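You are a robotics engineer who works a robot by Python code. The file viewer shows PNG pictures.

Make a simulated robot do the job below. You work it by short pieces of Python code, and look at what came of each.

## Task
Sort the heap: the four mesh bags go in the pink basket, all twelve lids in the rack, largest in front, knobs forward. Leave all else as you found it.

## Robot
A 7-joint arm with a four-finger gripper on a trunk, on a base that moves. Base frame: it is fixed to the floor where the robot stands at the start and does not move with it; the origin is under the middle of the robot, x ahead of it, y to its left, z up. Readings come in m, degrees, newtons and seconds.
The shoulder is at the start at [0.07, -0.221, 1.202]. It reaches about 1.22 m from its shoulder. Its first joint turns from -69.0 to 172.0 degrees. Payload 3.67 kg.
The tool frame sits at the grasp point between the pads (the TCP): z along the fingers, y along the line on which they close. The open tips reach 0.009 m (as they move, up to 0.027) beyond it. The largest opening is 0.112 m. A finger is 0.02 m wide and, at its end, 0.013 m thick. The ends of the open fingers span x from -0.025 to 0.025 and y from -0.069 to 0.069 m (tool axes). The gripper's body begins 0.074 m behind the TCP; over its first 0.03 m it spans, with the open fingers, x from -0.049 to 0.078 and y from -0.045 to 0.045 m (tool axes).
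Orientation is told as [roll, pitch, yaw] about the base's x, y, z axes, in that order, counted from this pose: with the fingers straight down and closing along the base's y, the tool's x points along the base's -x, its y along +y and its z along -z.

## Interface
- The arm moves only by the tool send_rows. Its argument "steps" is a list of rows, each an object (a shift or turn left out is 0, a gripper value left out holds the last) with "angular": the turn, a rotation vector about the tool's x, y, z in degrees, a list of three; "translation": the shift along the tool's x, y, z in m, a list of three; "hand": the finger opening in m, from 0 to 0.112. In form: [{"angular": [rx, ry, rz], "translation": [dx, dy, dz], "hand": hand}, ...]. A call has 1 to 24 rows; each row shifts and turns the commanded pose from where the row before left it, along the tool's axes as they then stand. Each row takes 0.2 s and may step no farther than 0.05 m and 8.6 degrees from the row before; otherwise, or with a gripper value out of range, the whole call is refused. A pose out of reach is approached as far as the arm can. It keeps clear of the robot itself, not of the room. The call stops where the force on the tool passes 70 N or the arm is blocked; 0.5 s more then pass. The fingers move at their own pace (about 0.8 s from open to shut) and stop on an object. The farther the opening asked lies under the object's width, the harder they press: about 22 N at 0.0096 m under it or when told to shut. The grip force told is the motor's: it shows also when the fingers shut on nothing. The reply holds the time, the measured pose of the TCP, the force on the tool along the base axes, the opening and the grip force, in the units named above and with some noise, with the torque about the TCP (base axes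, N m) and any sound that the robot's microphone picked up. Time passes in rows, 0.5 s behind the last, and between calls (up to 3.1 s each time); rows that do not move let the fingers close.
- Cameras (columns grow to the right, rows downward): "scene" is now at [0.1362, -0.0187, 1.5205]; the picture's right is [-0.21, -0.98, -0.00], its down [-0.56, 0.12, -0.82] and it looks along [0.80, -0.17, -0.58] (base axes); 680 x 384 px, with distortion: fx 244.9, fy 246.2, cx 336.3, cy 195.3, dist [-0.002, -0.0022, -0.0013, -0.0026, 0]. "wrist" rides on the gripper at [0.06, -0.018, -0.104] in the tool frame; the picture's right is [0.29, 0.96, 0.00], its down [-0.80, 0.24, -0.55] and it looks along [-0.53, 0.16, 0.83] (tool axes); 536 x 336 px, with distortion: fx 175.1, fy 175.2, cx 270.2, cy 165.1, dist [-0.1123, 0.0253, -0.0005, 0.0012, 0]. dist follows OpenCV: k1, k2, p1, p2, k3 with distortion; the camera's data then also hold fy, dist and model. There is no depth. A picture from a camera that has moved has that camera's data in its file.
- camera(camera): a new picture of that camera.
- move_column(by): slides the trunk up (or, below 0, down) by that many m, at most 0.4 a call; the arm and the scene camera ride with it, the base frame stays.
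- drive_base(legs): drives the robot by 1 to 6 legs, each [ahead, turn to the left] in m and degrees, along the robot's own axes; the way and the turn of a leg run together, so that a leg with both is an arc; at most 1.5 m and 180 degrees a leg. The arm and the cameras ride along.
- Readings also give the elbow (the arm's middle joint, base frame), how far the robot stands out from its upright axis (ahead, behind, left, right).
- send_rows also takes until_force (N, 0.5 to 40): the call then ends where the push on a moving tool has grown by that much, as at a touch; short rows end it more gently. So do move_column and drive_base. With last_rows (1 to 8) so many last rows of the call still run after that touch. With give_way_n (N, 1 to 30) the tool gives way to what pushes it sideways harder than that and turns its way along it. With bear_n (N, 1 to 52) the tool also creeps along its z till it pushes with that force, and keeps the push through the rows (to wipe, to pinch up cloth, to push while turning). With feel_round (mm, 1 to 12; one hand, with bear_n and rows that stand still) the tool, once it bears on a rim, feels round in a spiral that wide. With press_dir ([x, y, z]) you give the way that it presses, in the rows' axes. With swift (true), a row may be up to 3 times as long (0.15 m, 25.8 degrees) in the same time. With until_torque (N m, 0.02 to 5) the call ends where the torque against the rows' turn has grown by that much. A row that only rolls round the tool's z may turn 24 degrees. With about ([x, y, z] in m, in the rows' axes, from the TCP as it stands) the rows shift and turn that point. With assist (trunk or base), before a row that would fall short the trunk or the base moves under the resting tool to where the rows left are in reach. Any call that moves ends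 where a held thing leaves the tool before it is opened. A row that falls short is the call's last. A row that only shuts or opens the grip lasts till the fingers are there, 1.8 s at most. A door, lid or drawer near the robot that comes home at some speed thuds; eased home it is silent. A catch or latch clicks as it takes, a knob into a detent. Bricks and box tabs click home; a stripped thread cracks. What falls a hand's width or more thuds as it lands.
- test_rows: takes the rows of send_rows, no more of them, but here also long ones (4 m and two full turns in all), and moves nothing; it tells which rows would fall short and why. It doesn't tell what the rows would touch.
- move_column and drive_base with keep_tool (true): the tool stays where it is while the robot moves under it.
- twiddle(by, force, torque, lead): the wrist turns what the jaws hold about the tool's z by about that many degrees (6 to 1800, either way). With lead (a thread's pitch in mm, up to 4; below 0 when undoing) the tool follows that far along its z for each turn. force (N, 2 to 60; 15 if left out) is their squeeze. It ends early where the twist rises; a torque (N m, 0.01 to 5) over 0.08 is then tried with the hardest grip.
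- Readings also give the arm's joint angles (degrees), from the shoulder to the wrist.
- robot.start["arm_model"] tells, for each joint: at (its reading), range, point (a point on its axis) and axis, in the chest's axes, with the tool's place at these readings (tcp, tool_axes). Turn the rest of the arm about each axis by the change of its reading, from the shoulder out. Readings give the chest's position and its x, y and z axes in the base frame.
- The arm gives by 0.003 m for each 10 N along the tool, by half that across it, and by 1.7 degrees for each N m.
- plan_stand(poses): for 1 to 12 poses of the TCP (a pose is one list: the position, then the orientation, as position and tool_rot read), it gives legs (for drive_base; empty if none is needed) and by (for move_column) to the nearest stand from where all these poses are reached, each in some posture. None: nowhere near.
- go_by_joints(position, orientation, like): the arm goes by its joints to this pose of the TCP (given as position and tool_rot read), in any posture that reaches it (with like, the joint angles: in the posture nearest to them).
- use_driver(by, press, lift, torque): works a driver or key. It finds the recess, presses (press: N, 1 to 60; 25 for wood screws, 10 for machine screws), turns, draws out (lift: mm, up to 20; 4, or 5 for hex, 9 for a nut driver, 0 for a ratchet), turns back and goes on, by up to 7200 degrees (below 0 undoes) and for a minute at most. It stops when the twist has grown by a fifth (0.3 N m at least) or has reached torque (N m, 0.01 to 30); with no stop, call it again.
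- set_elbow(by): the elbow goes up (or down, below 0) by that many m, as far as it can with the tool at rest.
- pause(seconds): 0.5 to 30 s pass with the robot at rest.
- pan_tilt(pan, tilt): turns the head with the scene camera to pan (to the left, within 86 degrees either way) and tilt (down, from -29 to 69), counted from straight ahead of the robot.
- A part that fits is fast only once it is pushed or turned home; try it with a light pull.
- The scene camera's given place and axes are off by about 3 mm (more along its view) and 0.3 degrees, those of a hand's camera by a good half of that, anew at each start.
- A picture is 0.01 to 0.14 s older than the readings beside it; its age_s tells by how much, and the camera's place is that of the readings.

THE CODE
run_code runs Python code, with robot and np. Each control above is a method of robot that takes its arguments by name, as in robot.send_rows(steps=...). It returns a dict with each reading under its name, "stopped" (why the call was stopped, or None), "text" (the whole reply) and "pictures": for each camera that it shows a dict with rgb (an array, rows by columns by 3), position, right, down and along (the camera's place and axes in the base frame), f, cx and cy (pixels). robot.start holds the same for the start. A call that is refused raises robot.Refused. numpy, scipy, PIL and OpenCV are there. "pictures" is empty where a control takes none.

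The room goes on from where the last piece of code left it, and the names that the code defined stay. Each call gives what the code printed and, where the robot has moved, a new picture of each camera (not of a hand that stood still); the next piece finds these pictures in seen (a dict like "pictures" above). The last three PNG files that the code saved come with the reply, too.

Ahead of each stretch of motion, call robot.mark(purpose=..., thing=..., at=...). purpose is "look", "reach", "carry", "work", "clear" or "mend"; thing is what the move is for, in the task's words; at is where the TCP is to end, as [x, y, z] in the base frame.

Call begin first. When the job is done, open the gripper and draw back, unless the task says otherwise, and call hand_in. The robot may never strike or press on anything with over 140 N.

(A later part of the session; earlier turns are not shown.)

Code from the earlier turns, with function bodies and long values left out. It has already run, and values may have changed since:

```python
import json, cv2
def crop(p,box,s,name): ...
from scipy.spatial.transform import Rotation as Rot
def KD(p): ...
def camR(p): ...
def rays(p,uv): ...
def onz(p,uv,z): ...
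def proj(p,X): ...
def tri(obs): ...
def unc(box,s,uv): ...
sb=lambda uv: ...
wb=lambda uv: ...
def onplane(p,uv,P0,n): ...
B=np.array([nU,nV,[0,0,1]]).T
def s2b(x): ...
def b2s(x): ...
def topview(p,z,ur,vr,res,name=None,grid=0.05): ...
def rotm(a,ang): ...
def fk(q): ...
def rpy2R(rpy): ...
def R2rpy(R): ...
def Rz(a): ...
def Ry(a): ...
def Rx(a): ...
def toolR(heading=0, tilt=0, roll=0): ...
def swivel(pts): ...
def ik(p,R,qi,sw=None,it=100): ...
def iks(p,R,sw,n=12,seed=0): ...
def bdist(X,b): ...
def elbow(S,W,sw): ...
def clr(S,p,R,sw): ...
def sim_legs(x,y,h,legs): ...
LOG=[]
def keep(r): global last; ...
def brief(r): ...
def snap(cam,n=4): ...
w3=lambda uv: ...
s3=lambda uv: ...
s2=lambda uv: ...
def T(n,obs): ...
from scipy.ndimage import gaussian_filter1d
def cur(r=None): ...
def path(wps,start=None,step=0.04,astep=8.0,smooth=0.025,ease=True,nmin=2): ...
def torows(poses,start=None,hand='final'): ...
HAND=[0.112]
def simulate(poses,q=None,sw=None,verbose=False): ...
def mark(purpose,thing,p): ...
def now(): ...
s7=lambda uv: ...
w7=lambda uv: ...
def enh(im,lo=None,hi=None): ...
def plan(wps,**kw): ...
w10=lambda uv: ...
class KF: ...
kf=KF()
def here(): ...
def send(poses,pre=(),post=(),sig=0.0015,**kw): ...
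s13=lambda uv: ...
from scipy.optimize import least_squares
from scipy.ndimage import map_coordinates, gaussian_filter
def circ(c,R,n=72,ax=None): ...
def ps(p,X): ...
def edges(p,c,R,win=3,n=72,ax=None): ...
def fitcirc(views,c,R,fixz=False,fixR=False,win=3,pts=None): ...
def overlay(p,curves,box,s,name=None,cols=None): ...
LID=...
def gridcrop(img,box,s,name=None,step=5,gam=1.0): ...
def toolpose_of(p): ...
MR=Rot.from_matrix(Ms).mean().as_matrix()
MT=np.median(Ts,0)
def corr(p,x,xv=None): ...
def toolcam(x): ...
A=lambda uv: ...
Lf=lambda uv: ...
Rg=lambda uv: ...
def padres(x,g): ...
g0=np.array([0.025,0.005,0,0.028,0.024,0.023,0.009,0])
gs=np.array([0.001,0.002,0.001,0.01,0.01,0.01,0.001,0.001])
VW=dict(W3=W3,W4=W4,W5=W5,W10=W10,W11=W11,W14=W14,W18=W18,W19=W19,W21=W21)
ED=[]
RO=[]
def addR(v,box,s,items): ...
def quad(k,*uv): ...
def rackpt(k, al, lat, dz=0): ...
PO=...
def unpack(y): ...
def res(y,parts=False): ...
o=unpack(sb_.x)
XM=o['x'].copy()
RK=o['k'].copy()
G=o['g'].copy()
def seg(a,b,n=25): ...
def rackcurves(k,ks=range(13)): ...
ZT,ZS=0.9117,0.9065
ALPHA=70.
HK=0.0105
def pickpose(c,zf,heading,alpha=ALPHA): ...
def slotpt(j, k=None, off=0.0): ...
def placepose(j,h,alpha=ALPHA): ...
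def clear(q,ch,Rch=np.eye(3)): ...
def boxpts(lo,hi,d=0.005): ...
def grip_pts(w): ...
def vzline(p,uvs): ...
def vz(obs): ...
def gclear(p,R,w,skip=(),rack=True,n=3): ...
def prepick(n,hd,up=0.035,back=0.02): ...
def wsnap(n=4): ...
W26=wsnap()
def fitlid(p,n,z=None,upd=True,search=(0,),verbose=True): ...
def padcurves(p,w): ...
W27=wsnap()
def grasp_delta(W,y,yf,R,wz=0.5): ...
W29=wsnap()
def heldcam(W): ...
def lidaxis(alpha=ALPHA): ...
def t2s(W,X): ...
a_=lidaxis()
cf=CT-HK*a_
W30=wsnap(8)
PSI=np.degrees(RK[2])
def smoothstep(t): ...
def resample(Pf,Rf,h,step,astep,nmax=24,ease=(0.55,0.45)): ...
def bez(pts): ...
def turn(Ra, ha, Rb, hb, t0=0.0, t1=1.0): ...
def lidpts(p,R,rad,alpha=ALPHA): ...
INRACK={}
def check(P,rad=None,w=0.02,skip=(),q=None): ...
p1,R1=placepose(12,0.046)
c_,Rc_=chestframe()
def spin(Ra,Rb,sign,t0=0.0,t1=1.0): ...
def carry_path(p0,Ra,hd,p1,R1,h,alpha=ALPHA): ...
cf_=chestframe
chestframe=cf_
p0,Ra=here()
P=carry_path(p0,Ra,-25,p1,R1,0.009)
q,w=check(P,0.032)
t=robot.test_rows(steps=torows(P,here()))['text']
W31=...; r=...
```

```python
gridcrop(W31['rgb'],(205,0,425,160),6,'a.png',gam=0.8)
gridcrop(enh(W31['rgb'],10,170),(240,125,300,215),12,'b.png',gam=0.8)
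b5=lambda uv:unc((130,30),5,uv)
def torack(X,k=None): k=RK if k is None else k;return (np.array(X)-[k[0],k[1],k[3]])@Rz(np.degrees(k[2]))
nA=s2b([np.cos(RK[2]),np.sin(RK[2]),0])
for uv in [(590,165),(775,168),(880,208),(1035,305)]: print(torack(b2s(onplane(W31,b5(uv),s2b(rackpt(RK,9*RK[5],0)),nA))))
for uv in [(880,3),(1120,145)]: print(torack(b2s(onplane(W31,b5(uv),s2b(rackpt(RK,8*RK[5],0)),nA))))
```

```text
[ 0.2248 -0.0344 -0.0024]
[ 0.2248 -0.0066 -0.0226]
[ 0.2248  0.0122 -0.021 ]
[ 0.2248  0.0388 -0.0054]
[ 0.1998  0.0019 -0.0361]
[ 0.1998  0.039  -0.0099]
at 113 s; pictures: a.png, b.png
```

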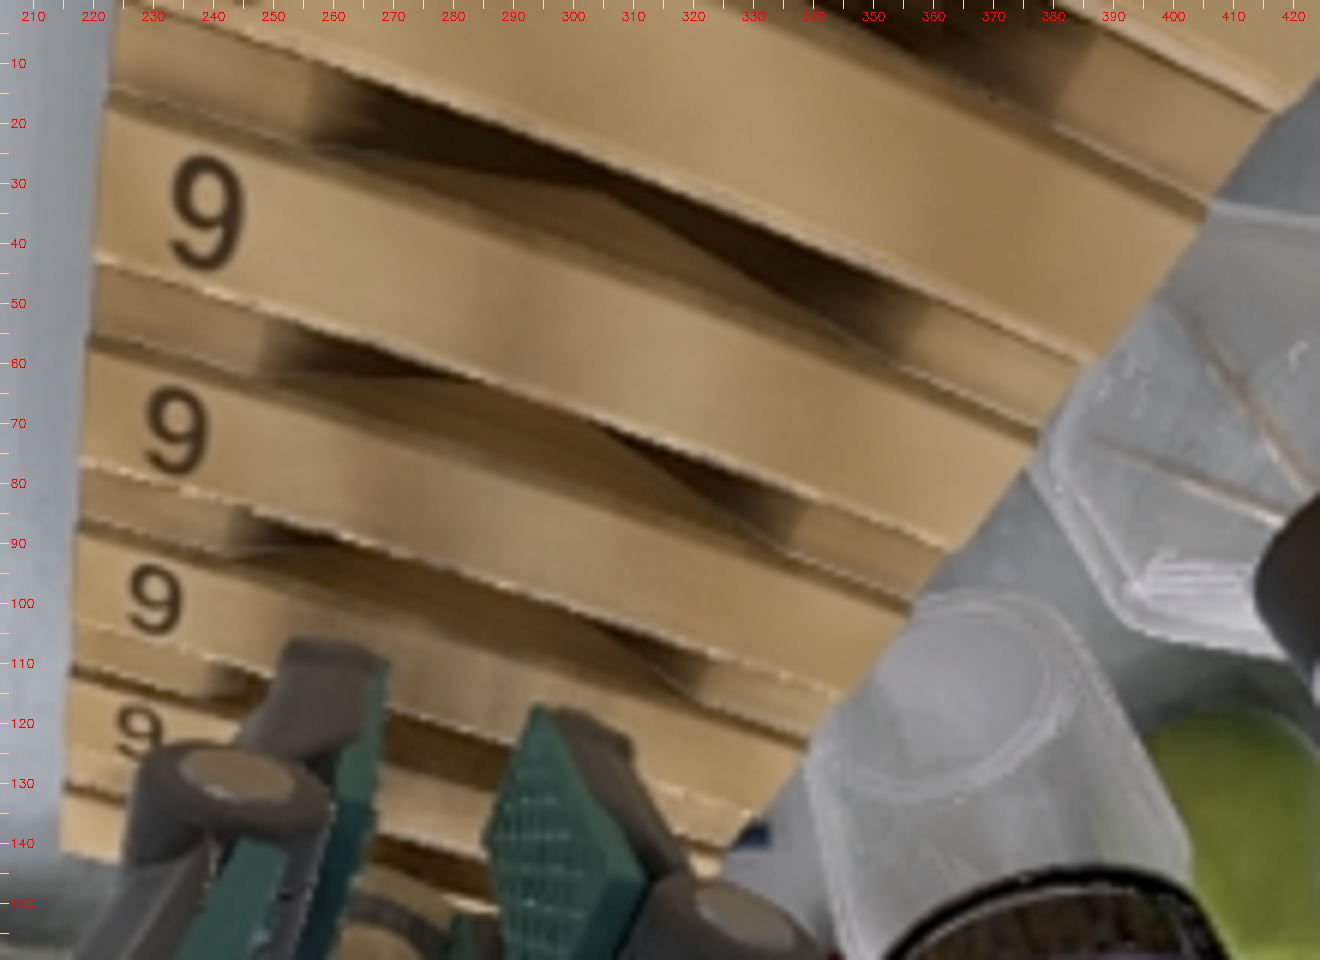

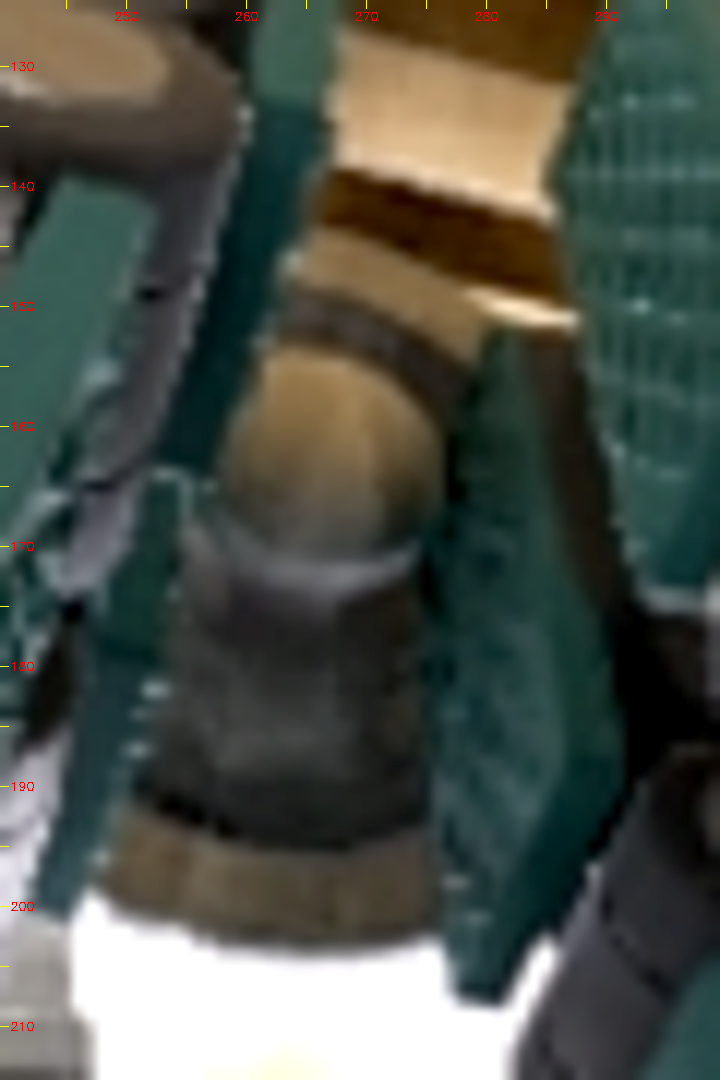

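```python
def reading_for(p):
    return min(LOG,key=lambda r:np.linalg.norm(np.array(r['position'])+rpy2R(r['tool_rot'])@MT-p['position'])+0.02*np.linalg.norm(rpy2R(r['tool_rot'])@MR-camR(p)))
def camfrom(p,r,x,xv=None):
    q=dict(p);Rt=rpy2R(r['tool_rot']);pt=np.array(r['position'],float)
    if xv is not None: pt=pt+xv[:3];Rt=Rot.from_rotvec(xv[3:6]).as_matrix()@Rt
    q['position']=pt+Rt@(MT+x[:3]);q['right'],q['down'],q['along']=(Rt@Rot.from_rotvec(x[3:6]).as_matrix()@MR).T;q['tp']=b2s(pt);q['tR']=B.T@Rt;return q
byt=lambda t:[r for r in LOG if abs(r['t']-t)<0.06][0]
RD=dict(W3=byt(15.6),W4=byt(17.6),W5=byt(20.9),W10=byt(40.2),W11=byt(42.7),W14=byt(52.5),W18=byt(74.5),W19=byt(76.0),W21=byt(80.8),W26=byt(98.2),W27=byt(99.7),W29=byt(100.6),W31=byt(112.7))
VW.update(W26=W26,W27=W27,W29=W29,W31=W31)
def rimpts(p,n,c=None):
    z=ZS if n[0]=='L' else ZT;best=None
    for du in (-0.002,0,0.002):
        for dv in (-0.002,0.002):
            y,m,k=fitcirc([p],np.r_[np.array(LID[n][:2])+[du,dv],z],LID[n][2]-0.0003,fixz=True,fixR=True,win=2.5)
            e=edges(p,y[:3],y[3],1.2)
            if len(e)<5: continue
            d=np.linalg.norm(e[:,None]-ps(p,circ(y[:3],y[3],720))[None],axis=2).min(1);e=e[d<0.7]
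            if best is None or len(e)>len(best): best=e
    return best
LID['g'][:2]=[0.9837,-0.146]
for v,ns in dict(W26=['g','h','b','c','L9','L10','L8'],W27=['g','b','c','L9'],W29=['g','b','L9'],W31=['L8']).items():
    for n in ns:
        e=rimpts(camfrom(VW[v],RD[v],XM),n)
        if len(e)>25: ED.append((n,v,e))
for v in('W14','W21','W18'):
    e=rimpts(camfrom(VW[v],RD[v],XM),'L9')
    if len(e)>25: ED.append(('L9',v,e))
RO=[x for x in RO if x[0]!='W5']
addR('W31',(205,0),6,quad(8,(105,107),(95,252),(1032,447),(957,550))+quad(9,(86,345),(80,462),(907,615),(845,697))+quad(10,(76,532),(72,618),(803,748),(760,812))+quad(11,(68,676),(66,742),(725,852))+quad(12,(64,797),(62,853))+quad(7,None,None,(1200,222),(1095,362))+quad(6,None,None,None,(1287,108)))
names=sorted({e[0] for e in ED});vn=list(VW)
def res(y,parts=False):
    o=unpack(y);C={v:camfrom(VW[v],RD[v],o['x'],o['V'][6*i:6*i+6]) for i,v in enumerate(vn)};k=o['k']
    rl=[]
    for n,v,e in ED:
        c=o['L'][2*names.index(n):][:2];z=o['zz'][1 if n[0]=='L' else 0];R=LID[n][2]+o['zz'][2];e=e[::4]
        X=b2s(onz(C[v],e,z));d=X[:,:2]-c;rr=np.linalg.norm(d,axis=1);Y=X.copy();Y[:,:2]=c+d/rr[:,None]*R
        rl.append(np.sign(rr-R)*np.linalg.norm(ps(C[v],Y)-e,axis=1))
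    rl=np.concatenate(rl)
    rk=np.array([ps(C[v],rackpt(k,kk*k[5]+f*k[6],sd*k[4]/2,0 if lv else k[7]-k[3]))-uv for v,kk,f,sd,lv,uv in RO]).ravel()
    rp=np.array([ps(C[v],o['P'][3*i:3*i+3])-w10(uv) for i,(n,ob,_) in enumerate(PO) for v,uv in ob]).ravel()
    pr=padres(o['x'],o['g'])
    if parts: return rl,rk,rp,pr
    return np.r_[rl/0.5,rk/0.6,rp/0.5,pr/0.6,o['x'][:3]/0.002,o['x'][3:]/np.radians(0.2),(o['g']-g0)/gs,(o['V'].reshape(-1,6)/np.r_[[0.0003]*3,[np.radians(0.08)]*3]).ravel()]
y0=np.r_[XM,G,RK,[ZT,ZS,-0.0003],np.array([LID[n][:2] for n in names]).ravel(),o['P'],np.zeros(6*len(vn))]
sb2=least_squares(res,y0,x_scale=0.001,loss='soft_l1',f_scale=2,max_nfev=15);o2=unpack(sb2.x)
print('mount',o2['x'][:3],np.degrees(o2['x'][3:]));print('g',o2['g']);print('rack',o2['k'],np.degrees(o2['k'][2]));print('zz',o2['zz'])
print(dict(zip(names,o2['L'].reshape(-1,2))));print(np.c_[o2['V'].reshape(-1,6)[:,:3]*1000,np.degrees(o2['V'].reshape(-1,6)[:,3:])].round(2));print([np.sqrt(np.mean(a**2)).round(2) for a in res(sb2.x,True)])
```

```text
mount [-0.0004 -0.0015  0.004 ] [-0.0975  0.0837 -0.0429]
g [0.0243 0.0055 0.0004 0.0447 0.0257 0.0251 0.0078 0.0016]
rack [ 0.8997  0.3372 -0.2218  0.9503  0.1102  0.025   0.0148  0.9032] -12.707189108451736
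zz [ 0.9122  0.9066 -0.0003]
{'L10': array([1.0043, 0.0103]), 'L8': array([1.172 , 0.1285]), 'L9': array([ 1.1429, -0.0265]), 'a': array([ 1.0552, -0.1473]), 'b': array([ 1.1044, -0.1939]), 'c': array([ 1.1557, -0.1484]), 'd': array([ 1.1901, -0.2023]), 'e': array([ 1.2273, -0.1509]), 'f': array([ 1.2757, -0.1987]), 'g': array([ 0.983 , -0.1461]), 'h': array([ 1.0197, -0.1996])}
[[ 0.35  0.28  0.39  0.07 -0.1   0.01]
 [-0.33 -0.93 -0.04  0.01  0.07  0.  ]
 [ 0.16  0.19 -0.04  0.01 -0.01 -0.01]
 [-0.36 -0.09 -0.44  0.04  0.24 -0.06]
 [-0.24 -0.02  0.36  0.13  0.04  0.09]
 [-0.23  0.16  1.58 -0.02  0.28 -0.03]
 [ 0.23  1.16  0.07 -0.12  0.07 -0.06]
 [ 0.33 -0.09  0.73 -0.1   0.03 -0.02]
 [ 0.29 -0.06 -0.21 -0.16  0.14  0.01]
 [ 0.05 -0.34  0.1   0.03  0.05 -0.05]
 [ 0.31  0.12 -0.87  0.06  0.19 -0.1 ]
 [-0.04 -0.27 -0.34 -0.07  0.15 -0.08]
 [-0.78  0.07 -0.55 -0.03  0.04 -0.05]]
[np.float64(0.38), np.float64(0.71), np.float64(0.24), np.float64(0.47)]
at 113 s; pictures: none, as the robot has not moved
```

```python
XM=o2['x'].copy();G=o2['g'].copy();RK=o2['k'].copy();PSI=np.degrees(RK[2]);ZT,ZS=o2['zz'][:2]
for n,c in zip(names,o2['L'].reshape(-1,2)): LID[n][:2]=list(c)
CT=np.array([-0.0188,0,0.0202])
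def wsnap(n=4): return camfrom(snap('wrist',n),last,XM)
def grad_edge(im,uv,nr,win,sign,sm=5):
    s=np.arange(-win-1,win+1.01,0.1);q=uv+s[:,None]*nr
    if q.min()<1 or q[:,0].max()>im.shape[1]-2 or q[:,1].max()>im.shape[0]-2: return None
    g=gaussian_filter1d(map_coordinates(im,[q[:,1],q[:,0]],order=1),sm,order=1)[10:-10]*10
    g=np.abs(g) if sign==0 else g*sign;j=g.argmax()
    return (q[j+10],g[j]) if 0<j<len(g)-1 else None
def handmask(w,alpha=ALPHA,rad=None):
    c=toolcam(XM);m=np.zeros((336,536),np.uint8)
    for s_ in(1,-1):
        for xa,xb in((-0.0255,-0.0045),(0.0045,0.0255)):
            for lo,hi in [([xa,w/2,-0.02],[xb,w/2+0.012,0.027]),([xa,w/2+0.002,-0.036],[xb,w/2+0.021,-0.017])]:
                cv2.fillConvexPoly(m,cv2.convexHull(np.round(proj(c,boxpts(lo,hi,0.01)*[1,s_,1])).astype(np.int32)),1)
            X=np.r_[boxpts([xa,w/2+0.002,-0.036],[xb,w/2+0.021,-0.03],0.01),boxpts([xa,0.018,-0.072],[xb,0.04,-0.07],0.01)]*[1,s_,1]
            cv2.fillConvexPoly(m,cv2.convexHull(np.round(proj(c,X)).astype(np.int32)),1)
    cv2.fillPoly(m,[np.array([(20,336),(110,243),(140,225),(160,200),(205,198),(224,228),(365,248),(380,234),(410,244),(425,270),(490,336)])],1)
    if rad: a=lidaxis(alpha);cv2.fillConvexPoly(m,cv2.convexHull(np.round(proj(c,circ(CT-HK*a,rad+0.001,36,a))).astype(np.int32)),1)
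    return cv2.dilate(m,np.ones((3,3),np.uint8))
def fitrack(W,ks,mask,show=None):
    im=W['rgb'].astype(float);lum=im[...,0]*0.6+im[...,1]*0.4;wood=im[...,0]-im[...,2];k=RK.copy()
    def free(uv): return 3<uv[0]<532 and 3<uv[1]<332 and not mask[int(uv[1])-2:int(uv[1])+4,int(uv[0])-2:int(uv[0])+4].any()
    for win in (3.5,2):
        ob=[]
        for kk in ks:
            for f in(0,1):
                if (kk,f) in((0,0),(12,1)): continue
                al=kk*k[5]+f*k[6]
                for lat in np.arange(-0.03,0.0301,0.003):
                    uv=ps(W,rackpt(k,al,lat));t=ps(W,rackpt(k,al,lat+0.001))-uv;nr=np.array([-t[1],t[0]])/np.linalg.norm(t)
                    if nr@(ps(W,rackpt(k,al+0.001,lat))-uv)<0: nr=-nr
                    e=free(uv) and grad_edge(lum,uv,nr,win,-1 if f else 1)
                    if e and e[1]>5: ob.append((0,al,e[0]))
            for sd in(-1,1):
                for a in(0.003,0.006,0.009,0.012):
                    al=kk*k[5]+a;uv=ps(W,rackpt(k,al,sd*k[4]/2));t=ps(W,rackpt(k,al+0.001,sd*k[4]/2))-uv;nr=np.array([-t[1],t[0]])/np.linalg.norm(t)
                    if nr@(ps(W,rackpt(k,al,sd*(k[4]/2+0.001)))-uv)<0: nr=-nr
                    e=free(uv) and grad_edge(wood,uv,nr,win,-1)
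                    if e and e[1]>6: ob.append((1,sd*k[4]/2,e[0]))
        ty=np.array([x[0] for x in ob]);val=np.array([x[1] for x in ob]);E=np.array([x[2] for x in ob]);isback=np.abs((val/RK[5])%1-0.6)<0.2
        def mk(y): kk=RK.copy();kk[:2]=rackpt(RK,y[0],y[1])[:2];kk[3]+=y[2];kk[2]+=y[3];piv=np.mean(ks)*RK[5];kk[:2]+=rackpt(RK,piv,0)[:2]-RK[:2]-piv*np.array([np.cos(kk[2]),np.sin(kk[2])]);return kk
        def f(y):
            kk=mk(y);X=torack(b2s(onz(W,E,kk[3])),kk)
            v0=np.round((val-isback*k[6])/RK[5])*RK[5]+isback*(RK[6]+y[4])
            return np.r_[np.where(ty==0,X[:,0]-v0,X[:,1]-val)/0.0003,y[2]/0.0003,y[3]/0.003,y[0]/0.003,y[1]/0.003,y[4]/0.001]
        s_=least_squares(f,np.zeros(5),loss='soft_l1',x_scale=0.001);k=mk(s_.x);k[6]=RK[6]+s_.x[4]
    print('rack seen: d(al,lat,z)',(s_.x[:3]*1000).round(1),'yaw',np.degrees(s_.x[3]).round(2),'div',k[6].round(4),'n',(ty==0).sum(),(ty==1).sum(),'res',(np.median(np.abs(s_.fun))*0.3).round(2))
    return k
def lidmodel(y,alpha=ALPHA):
    Rm=Rot.from_rotvec([0,y[3],0]).as_matrix();a0=lidaxis(alpha);w0=np.cross([0,1,0],a0)
    a=Rm@Rot.from_rotvec(w0*y[4]).as_matrix()@a0;return CT+y[:3]-HK*a,a
FLW=0.0066
def fitheld(W,rad,rk,w,y0=None,alpha=ALPHA,sig=(0.001,0.0007,0.001,np.radians(4),np.radians(1.5)),flw=None):
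    c=toolcam(XM);lum=W['rgb'].astype(float);m=handmask(w,alpha);y0=np.zeros(5) if y0 is None else y0;y=y0.copy();flw=flw or FLW
    rings=[(rad,0.0),(rad-flw,0.0),(rk,0.012)]
    for win in(3,1.5):
        ob=[];cf,a=lidmodel(y,alpha)
        for i,(r_,h) in enumerate(rings):
            X=circ(cf+h*a,r_,120 if i<2 else 36,a);uv=proj(c,X);cc=proj(c,cf+h*a);t=np.roll(uv,-1,0)-np.roll(uv,1,0)
            for u_,t_ in zip(uv,t):
                if not(2<u_[1]<333) or m[int(round(u_[1])),int(round(u_[0]))] or (i==2 and u_[1]>cc[1]-3): continue
                nr=np.array([-t_[1],t_[0]])/np.linalg.norm(t_);es=[grad_edge(lum[...,k_],u_,nr,win,0) for k_ in(0,2)];es=[e for e in es if e]
                if es:
                    e=max(es,key=lambda e:e[1])
                    if e[1]>3: ob.append((i,e[0]))
        I=np.array([x[0] for x in ob]);E=np.array([x[1] for x in ob])
        def f(y):
            cf,a=lidmodel(y,alpha);out=np.zeros(len(I))
            for i,(r_,h) in enumerate(rings):
                if not (I==i).any(): continue
                c0=cf+h*a;X=onplane(c,E[I==i].reshape(-1,2),c0,a).reshape(-1,3);d=X-c0;rr=np.linalg.norm(d,axis=1)
                out[I==i]=np.sign(rr-r_)*np.linalg.norm(proj(c,c0+d/rr[:,None]*r_).reshape(-1,2)-E[I==i],axis=1)
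            return np.r_[out/0.6,(y-y0)/sig]
        s_=least_squares(f,y,loss='cauchy',x_scale=0.001,f_scale=1.0);y=s_.x
    print('held: shift',(y[:3]*1000).round(1),'pitch,side',np.degrees(y[3:]).round(1),'n',[int((I==i).sum()) for i in range(3)],'res',[(np.median(s_.fun[:-5][I==i])*0.6).round(2) if (I==i).any() else None for i in range(3)])
    return y
W29=camfrom(W29,RD['W29'],XM);W31=camfrom(W31,RD['W31'],XM)
ya=fitheld(W29,0.0317,0.009,0.034,sig=(0.003,0.003,0.003,0.003,0.003))
yb=fitheld(W30,0.0317,0.009,0.0188,y0=ya);yh=fitheld(W31,0.0317,0.009,0.0188,y0=ya)
kv=fitrack(W31,range(7,13),handmask(0.0188,rad=0.032))
def heldcurves(W,y,rad,rk,alpha=ALPHA):
    cf,a=lidmodel(y,alpha);return [t2s(W,circ(cf,rad,72,a)),t2s(W,circ(cf,rad-FLW,72,a)),t2s(W,circ(cf+0.012*a,rk,30,a))]
cf,a=lidmodel(yh);Y=torack(t2s(W31,cf),kv);ax_=(W31['tR']@a)@Rz(np.degrees(kv[2]));print('lid centre in rack',Y,'axis',ax_,np.degrees(ax_[1:]))
overlay(W31,rackcurves(kv,range(7,13))+heldcurves(W31,yh,0.0317,0.009),(205,20,385,220),6,'a.png',[(255,0,0),(0,255,0)]*6+[(0,255,255)]*3)
im=W31['rgb'].copy();im[handmask(0.0188)>0]//=2;im[...,0][handmask(0.0188)>0]+=60;crop(im,(130,80,430,260),3,'b.png')
```

```text
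held: shift [ 1.7 -0.6 -0.7] pitch,side [ 0.1 -0.1] n [44, 53, 14] res [np.float64(0.19), np.float64(-0.03), np.float64(-0.56)]
held: shift [ 1.4 -1.   1.8] pitch,side [ 0.9 -0.2] n [16, 21, 6] res [np.float64(0.19), np.float64(-0.21), np.float64(-0.34)]
held: shift [ 1.7 -1.   1.1] pitch,side [ 0.7 -0.1] n [17, 22, 6] res [np.float64(0.41), np.float64(-0.29), np.float64(-0.25)]
rack seen: d(al,lat,z) [1.  0.3 1.4] yaw -0.06 div 0.0149 n 138 32 res 0.13
lid centre in rack [ 0.2895 -0.0025  0.04  ] axis [-0.9999  0.0058  0.0122] [0.3331 0.6981]
at 113 s; pictures: a.png, b.png
```

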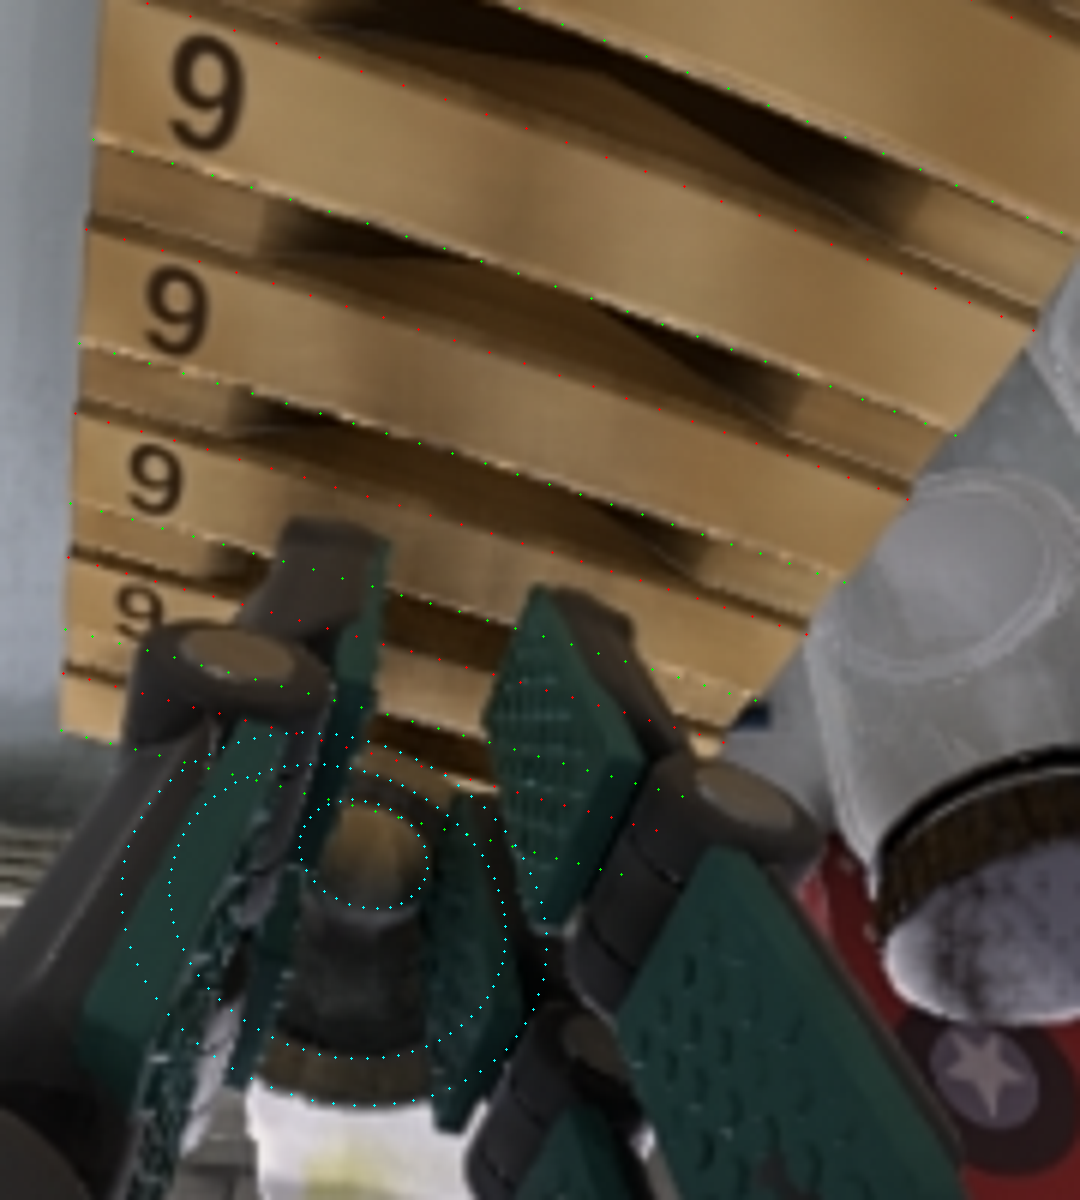

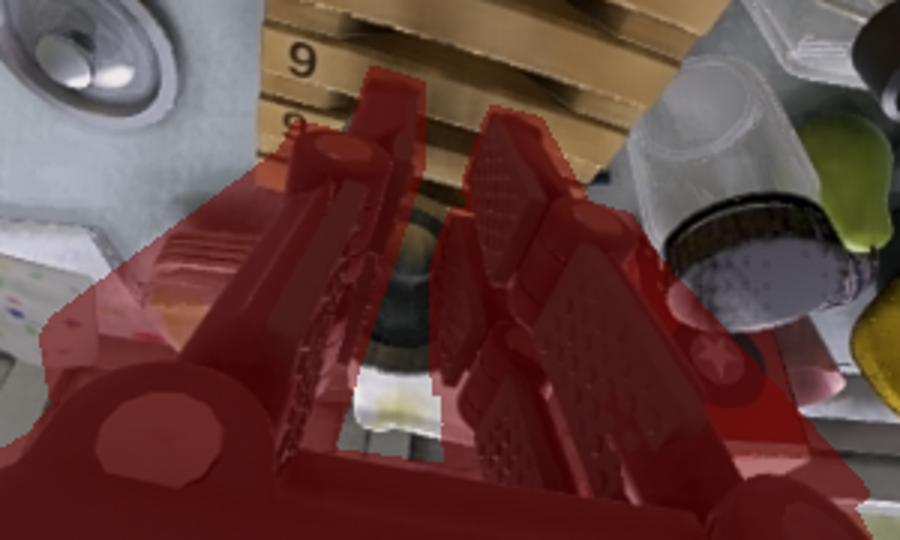

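```python
AL=0.0178
def insert_plan(W,kv,yh,j,gap=0.002,alpha=ALPHA):
    cf,a=lidmodel(yh,alpha);cf=cf*[1,0.3,1];Y=torack(t2s(W,cf),kv);ax_=(W['tR']@a)@Rz(np.degrees(kv[2]))
    zc=torack(t2s(W,[0.0245,0,0.0258]),kv)[2]
    d=np.array([(j-1)*kv[5]+AL-Y[0]-0.02*ax_[2]*(-1),-Y[1],gap-zc]);print('lid at',Y,'axis deg',np.degrees(ax_[1:]).round(1),'move',d,'centre then',round(Y[2]+d[2],4))
    return Rz(np.degrees(kv[2]))@d
d=insert_plan(W31,kv,yh,12)
```

```text
lid at [ 0.2895 -0.0018  0.04  ] axis deg [0.3 0.7] move [ 0.004   0.0018 -0.0197] centre then 0.0203
at 113 s; pictures: none, as the robot has not moved
```

```python
def insert_rows(d):
    p0,R=here();n=int(np.ceil(-d[2]/0.005));P=[]
    for i in range(1,n+1): P.append((p0+np.r_[d[:2]*min(1,0.85+0.15*(i-1)),d[2]*(i-0.4)/(n-0.4)],R,HAND[0]))
    return P
mark('carry','6 cm lid',here()[0]+d)
r=send(insert_rows(d),sig=0.0007,until_force=2.5)
W32=wsnap();S32=snap('scene')
yh2=fitheld(W32,0.0317,0.009,0.0188,y0=ya);kv2=fitrack(W32,range(7,13),handmask(0.0188,rad=0.032));insert_plan(W32,kv2,yh2,12)
overlay(W32,rackcurves(kv2,range(7,13)),(185,40,385,220),6,'a.png',[(255,0,0),(0,255,0)]*6);crop(S32,(240,105,320,165),12,'b.png')
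```

```text
t 114.3 pos_s [1.1526 0.2807 0.989 ] rpy [0.0, -20.1, -27.8] F [0.3, -0.4, 0.1] w 0.0188 gf 20.5 stopped stopped in row 4: the force on the tool changed by as much as was asked; the commanded pose now lies on the row's line, as far along as the tool got
   q [110.7, 18.0, 74.1, 70.5, 93.4, 79.3, -115.4] elbow_s [ 0.74  -0.043  1.199] chest_s [0.194 0.303 1.03 ]
    ["joints allow a turn about the tool's z of: [290.0, -50.0]", "stopped in row 4: the force on the tool changed by as much as was asked; the commanded pose now lies on the row's line, as far along as the tool got"]
   sw 109 clear (0.097, 'upper', 1) err [-0.002  -0.0004  0.0022] [ 0.  -0.1 -0.3] kf-meas [0. 0. 0.]
held: shift [ 1.7 -1.2  1. ] pitch,side [ 0.7 -0.1] n [11, 22, 6] res [np.float64(0.53), np.float64(-0.42), np.float64(-0.29)]
rack seen: d(al,lat,z) [-0.3  0.3  0.4] yaw -0.05 div 0.0147 n 119 32 res 0.16
lid at [ 0.2932 -0.0004  0.0242] axis deg [0.5 0.6] move [ 0.0002  0.0004 -0.0036] centre then 0.0205
at 114 s; pictures: scene, wrist, a.png, b.png
```

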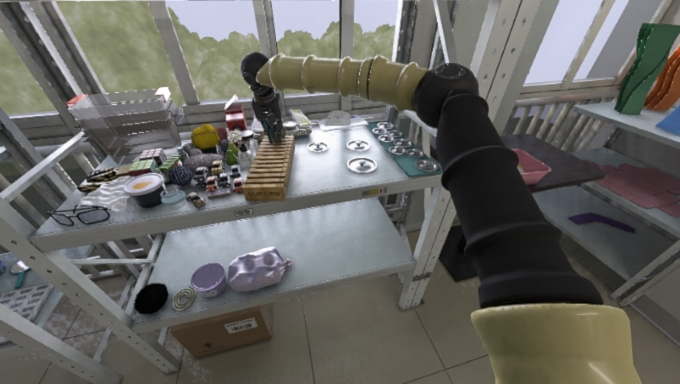

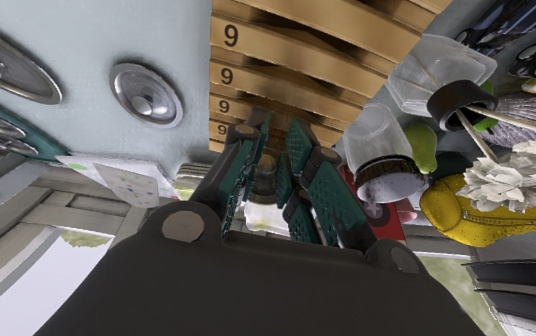

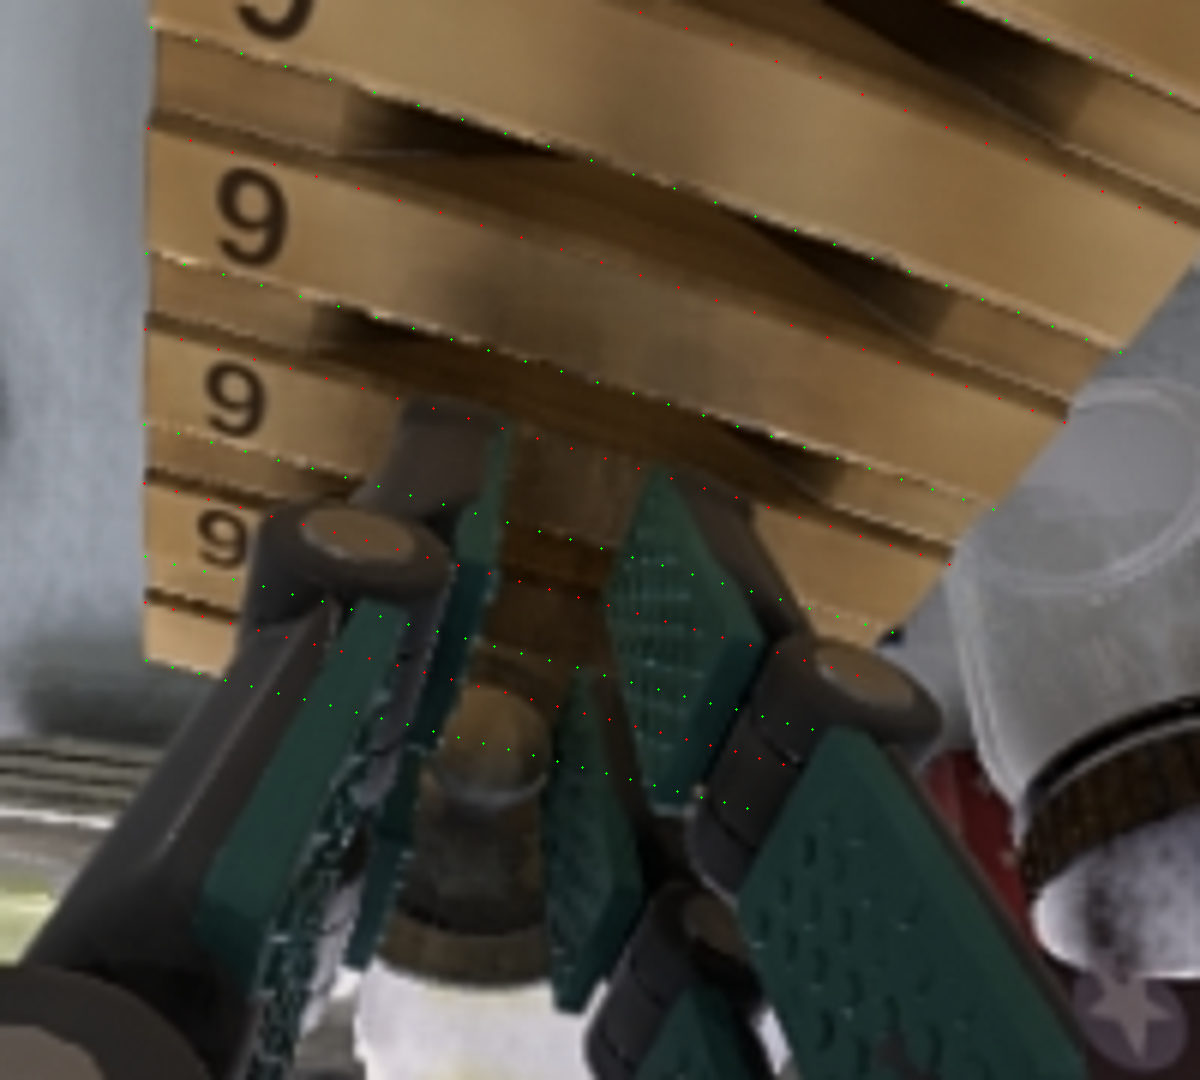

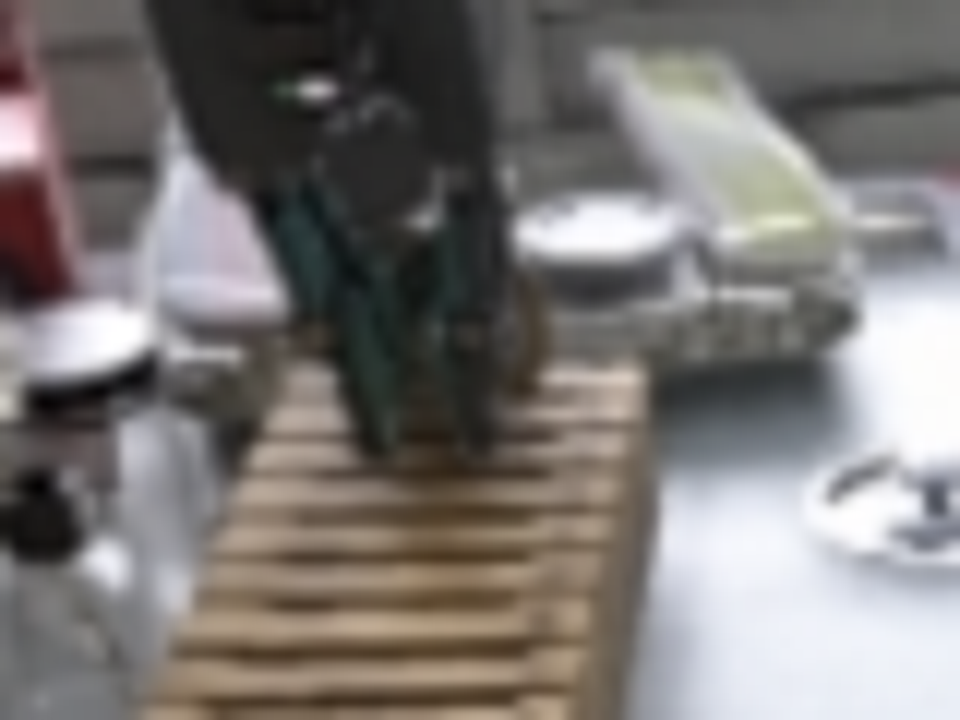

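```python
eA=np.array([np.cos(RK[2]),np.sin(RK[2]),0]);eL=np.array([-np.sin(RK[2]),np.cos(RK[2]),0]);eZ=np.array([0,0,1.])
p0,R=here()
r=send([(p0-0.0014*eA-0.0005*eZ,R,0.009),(p0-0.0014*eA-0.0036*eZ,R,0.009)],post=[dict(),dict()],sig=0.0005,until_force=4)
W33=wsnap()
yh2=fitheld(W33,0.0317,0.009,0.0188,y0=ya);kv2=fitrack(W33,range(7,13),handmask(0.0188,rad=0.032));insert_plan(W33,kv2,yh2,12);
```

```text
t 115.3 pos_s [1.1521 0.2801 0.9861] rpy [0.1, -20.1, -27.6] F [-0.7, -0.8, 0.3] w 0.0188 gf 20.6 stopped None
   q [110.6, 18.2, 74.0, 70.9, 93.3, 79.1, -115.1] elbow_s [ 0.741 -0.046  1.202] chest_s [0.194 0.303 1.03 ]
    ['mean force: [-0.7, 0.13, 0.32]', "joints allow a turn about the tool's z of: [290.0, -50.0]"]
   sw 109 clear (0.099, 'upper', 1) err [ 0.0009 -0.0009  0.0007] [ 0.1 -0.1 -0.1] kf-meas [-0.0002  0.0002 -0.0001]
held: shift [ 2.  -1.5  0.7] pitch,side [ 0.8 -0.5] n [11, 18, 6] res [np.float64(0.5), np.float64(-0.46), np.float64(-0.23)]
rack seen: d(al,lat,z) [ 0.6 -0.3  1. ] yaw 0.13 div 0.0148 n 100 31 res 0.15
lid at [ 0.2917 -0.0007  0.0208] axis deg [0.9 0.7] move [ 0.0017  0.0007 -0.0002] centre then 0.0206
at 115 s; pictures: scene, wrist
```

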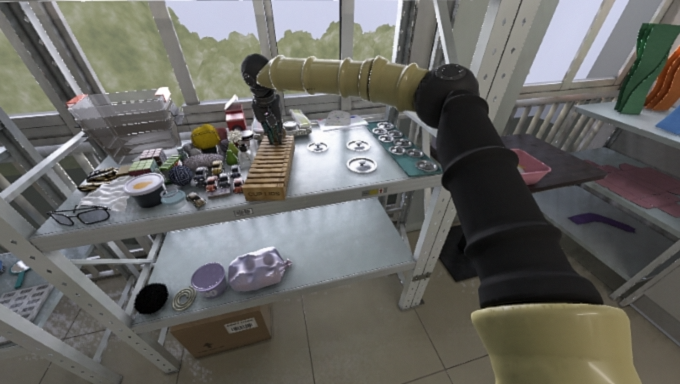

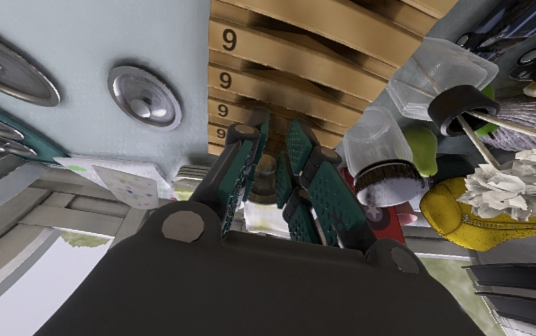

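```python
p0,R=here();pe=p0-0.022*eA+0.04*eZ-0.01*eL
mark('clear','6 cm lid',pe)
P=[(p,R,0.034) for p,R,h in plan([(p0-0.008*eA+0.012*eZ,R),(pe,R)],step=0.025,smooth=0.01)]
r=send(P,pre=[dict(hand=0.034)],sig=0.001)
W34=wsnap();S34=snap('scene')
def seated(j,rad,al=0.0165,h=0.012): return circ(rackpt(RK,(j-1)*RK[5]+al,0,h),rad,72,eA)
overlay(W34,[seated(12,0.0317)],(185,60,385,240),6,'a.png');crop(S34,(240,105,320,165),12,'b.png')
```

```text
t 117.6 pos_s [1.1285 0.2748 1.0234] rpy [-0.1, -20.1, -27.4] F [0.0, 0.2, -0.2] w 0.0337 gf 0.1 stopped None
   q [113.4, 19.9, 74.8, 74.2, 94.7, 81.2, -114.4] elbow_s [ 0.73  -0.061  1.223] chest_s [0.194 0.303 1.03 ]
    ["joints allow a turn about the tool's z of: [290.0, -50.0]"]
   sw 108 clear (0.063, 'upper', 1) err [ 0.0002 -0.0005 -0.0026] [-0.1 -0.1  0.1] kf-meas [-0.0002  0.0004  0.0021]
at 118 s; pictures: scene, wrist, a.png, b.png
```

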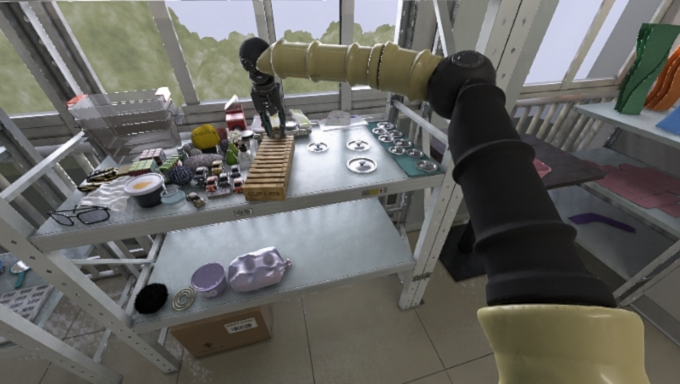

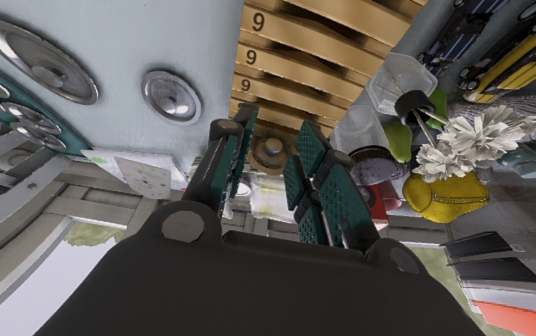

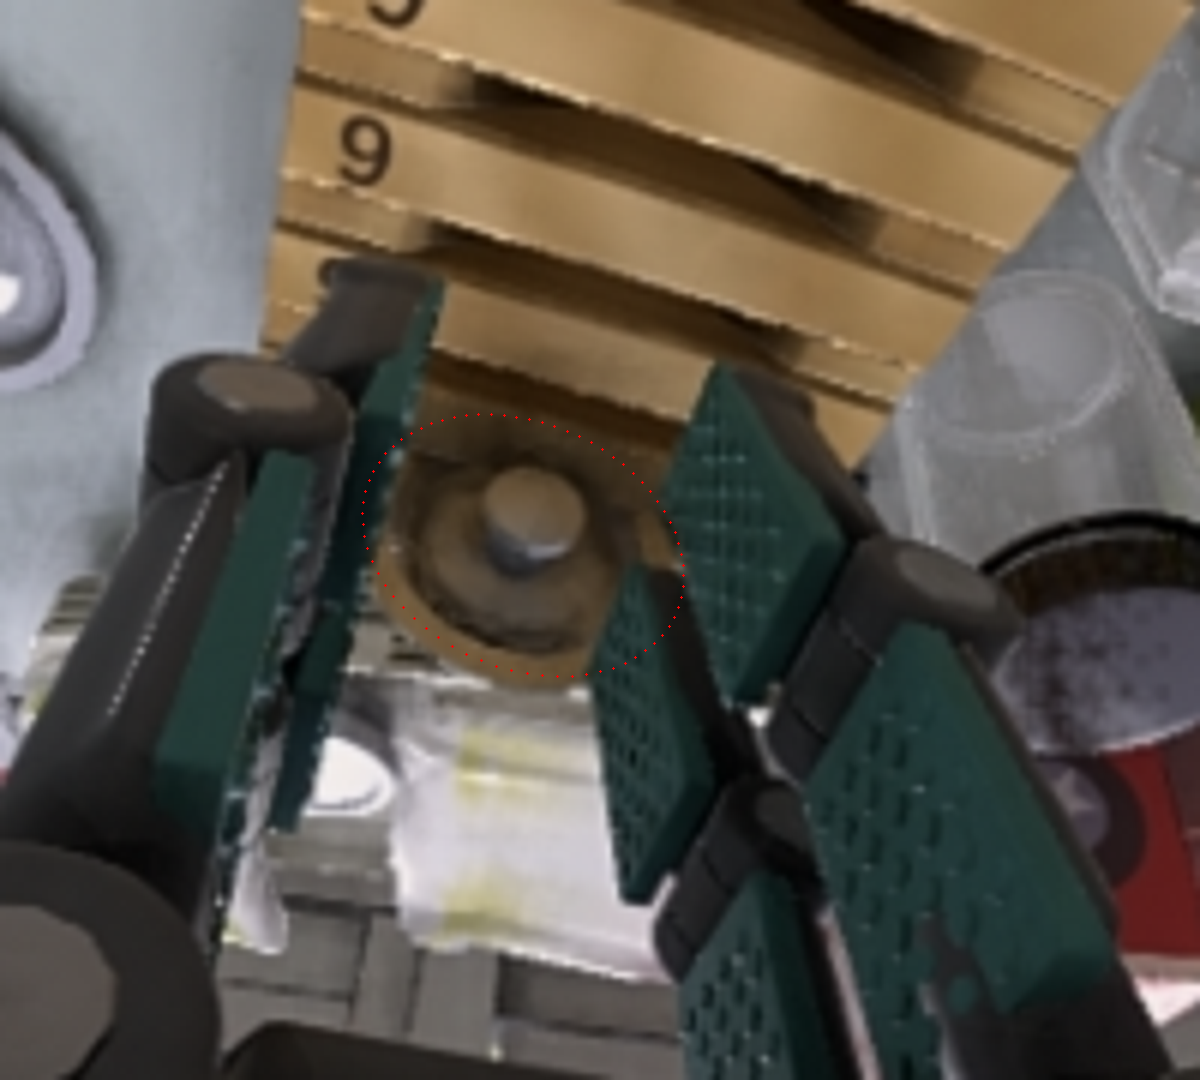

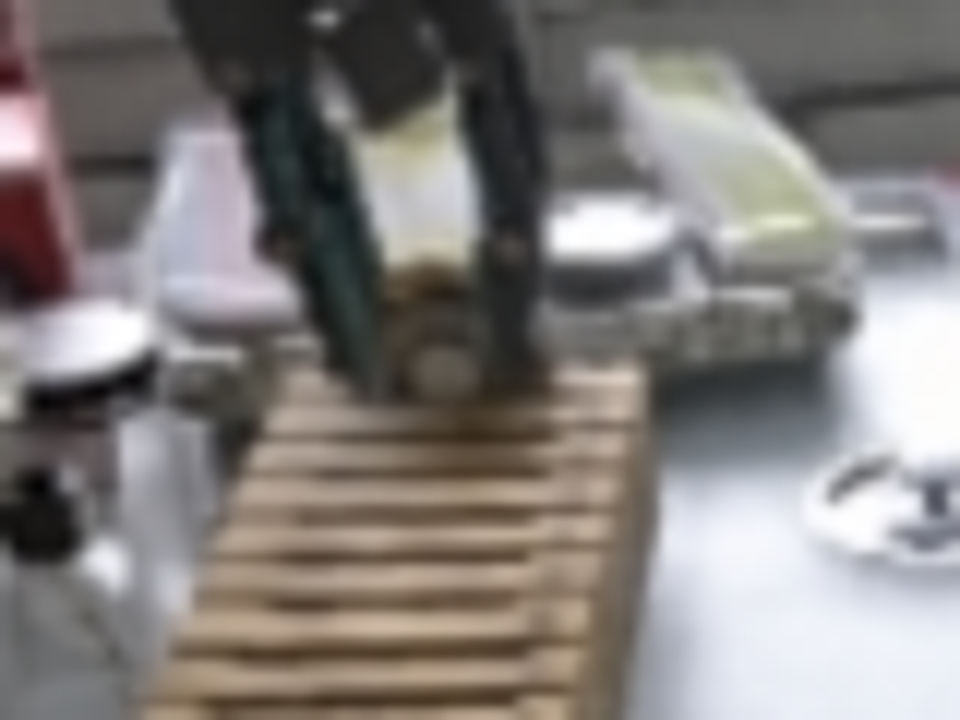

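```python
def fitseated(W,j,rad,rk,mask,k=None,h0=0.012):
    k=RK if k is None else k;lum=W['rgb'].astype(float);y=np.array([0.0175,0,h0,0,0.]);y0=y.copy();rings=[(rad,0.0),(rad-FLW,0.0),(rk,0.012)]
    def mod(y):
        a=Rz(np.degrees(k[2]))@np.array([-np.cos(y[3]),np.sin(y[4]),-np.sin(y[3])]);return rackpt(k,(j-1)*k[5]+y[0],y[1],y[2]),a/np.linalg.norm(a)
    for win in(4,2.5,1.5):
        ob=[];cf,a=mod(y)
        for i,(r_,h) in enumerate(rings):
            X=circ(cf+h*a,r_,90 if i<2 else 30,a);uv=ps(W,X);t=np.roll(uv,-1,0)-np.roll(uv,1,0)
            for x_,u_,t_ in zip(X,uv,t):
                if x_[2]<k[3]+0.003 or not(2<u_[1]<333 and 2<u_[0]<533) or mask[int(round(u_[1])),int(round(u_[0]))]: continue
                nr=np.array([-t_[1],t_[0]])/np.linalg.norm(t_);es=[e for e in (grad_edge(lum[...,c_],u_,nr,win,0) for c_ in(0,2)) if e]
                if es and max(e[1] for e in es)>3: ob.append((i,max(es,key=lambda e:e[1])[0]))
        I=np.array([x[0] for x in ob]);E=np.array([x[1] for x in ob])
        def f(y):
            cf,a=mod(y);out=np.zeros(len(I))
            for i,(r_,h) in enumerate(rings):
                if not (I==i).any(): continue
                c0=cf+h*a;X=b2s(onplane(W,E[I==i].reshape(-1,2),s2b(c0),s2b(a))).reshape(-1,3);d=X-c0;rr=np.linalg.norm(d,axis=1)
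                out[I==i]=np.sign(rr-r_)*np.linalg.norm(ps(W,c0+d/rr[:,None]*r_).reshape(-1,2)-E[I==i],axis=1)
            return np.r_[out/0.6,(y-y0)/[0.002,0.003,0.006,0.2,0.04]]
        y=least_squares(f,y,loss='cauchy',x_scale=0.001).x
    cf,a=mod(y);print('seated',j,'al,lat,h',(y[:3]*1000).round(1),'lean fwd,side',np.degrees(y[3:]).round(1),'n',[int((I==i).sum()) for i in range(3)])
    return y,[circ(cf+h*a,r_,60 if r_>0.02 else 24,a) for r_,h in rings]
kv=fitrack(W34,range(7,11),handmask(0.034))
ys,cs=fitseated(W34,12,0.0317,0.009,handmask(0.034),kv)
overlay(W34,cs,(230,110,320,200),11,'a.png')
INRACK[12]=0.032
def back_path(p0,Ra,p1,R1,hd,w,alpha=ALPHA):
    return resample(bez([p0,p0+[-0.015,-0.06,0.025],p0+[-0.04,-0.14,0.02],p1+[-0.02,0.10,0.06],p1+[-0.005,0.003,0.03],p1]),turn(Ra,(PSI,90-alpha,0),R1,(hd,alpha,180),0,1.0),w,0.045,8.55,ease=(0.8,0.6))
p1,R1=prepick('a',-25,up=0.022,back=0.006)
P=back_path(*here(),p1,R1,-25,0.034);check(P);print([gclear(p,R,0.034,n=1)[0] for p,R,h in P])
```

```text
rack seen: d(al,lat,z) [ 0.3 -1.   0. ] yaw 0.02 div 0.0148 n 151 29 res 0.12
seated 12 al,lat,h [21.1  0.6  9.1] lean fwd,side [-9.4  0.4] n [16, 26, 25]
check: n 24 arm (0.054, 'shelf', 2, 23) hand (0.0126, 'knob a', 23) lid (9,) 
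   end q [103.  66.  76. 115.  24.  72.  88.] sw 95 max dq [2. 3. 1. 3. 4. 1. 9.] min|q6| 72.0
[(0.044, 'rack'), (0.0462, 'rack'), (0.0489, 'rack'), (0.0528, 'rack'), (0.0593, 'rack'), (0.0682, 'rack'), (0.0798, 'rack'), (0.0944, 'board'), (0.0933, 'board'), (0.0921, 'board'), (0.0907, 'rim L10'), (0.0803, 'knob L10'), (0.0721, 'knob L10'), (0.0686, 'knob L10'), (0.067, 'rim L10'), (0.0638, 'rim L10'), (0.061, 'trayL'), (0.0485, 'trayL'), (0.0391, 'trayL'), (0.0329, 'trayL'), (0.026, 'knob a'), (0.0191, 'knob a'), (0.0144, 'knob a'), (0.0126, 'knob a')]
at 118 s; pictures: a.png
```

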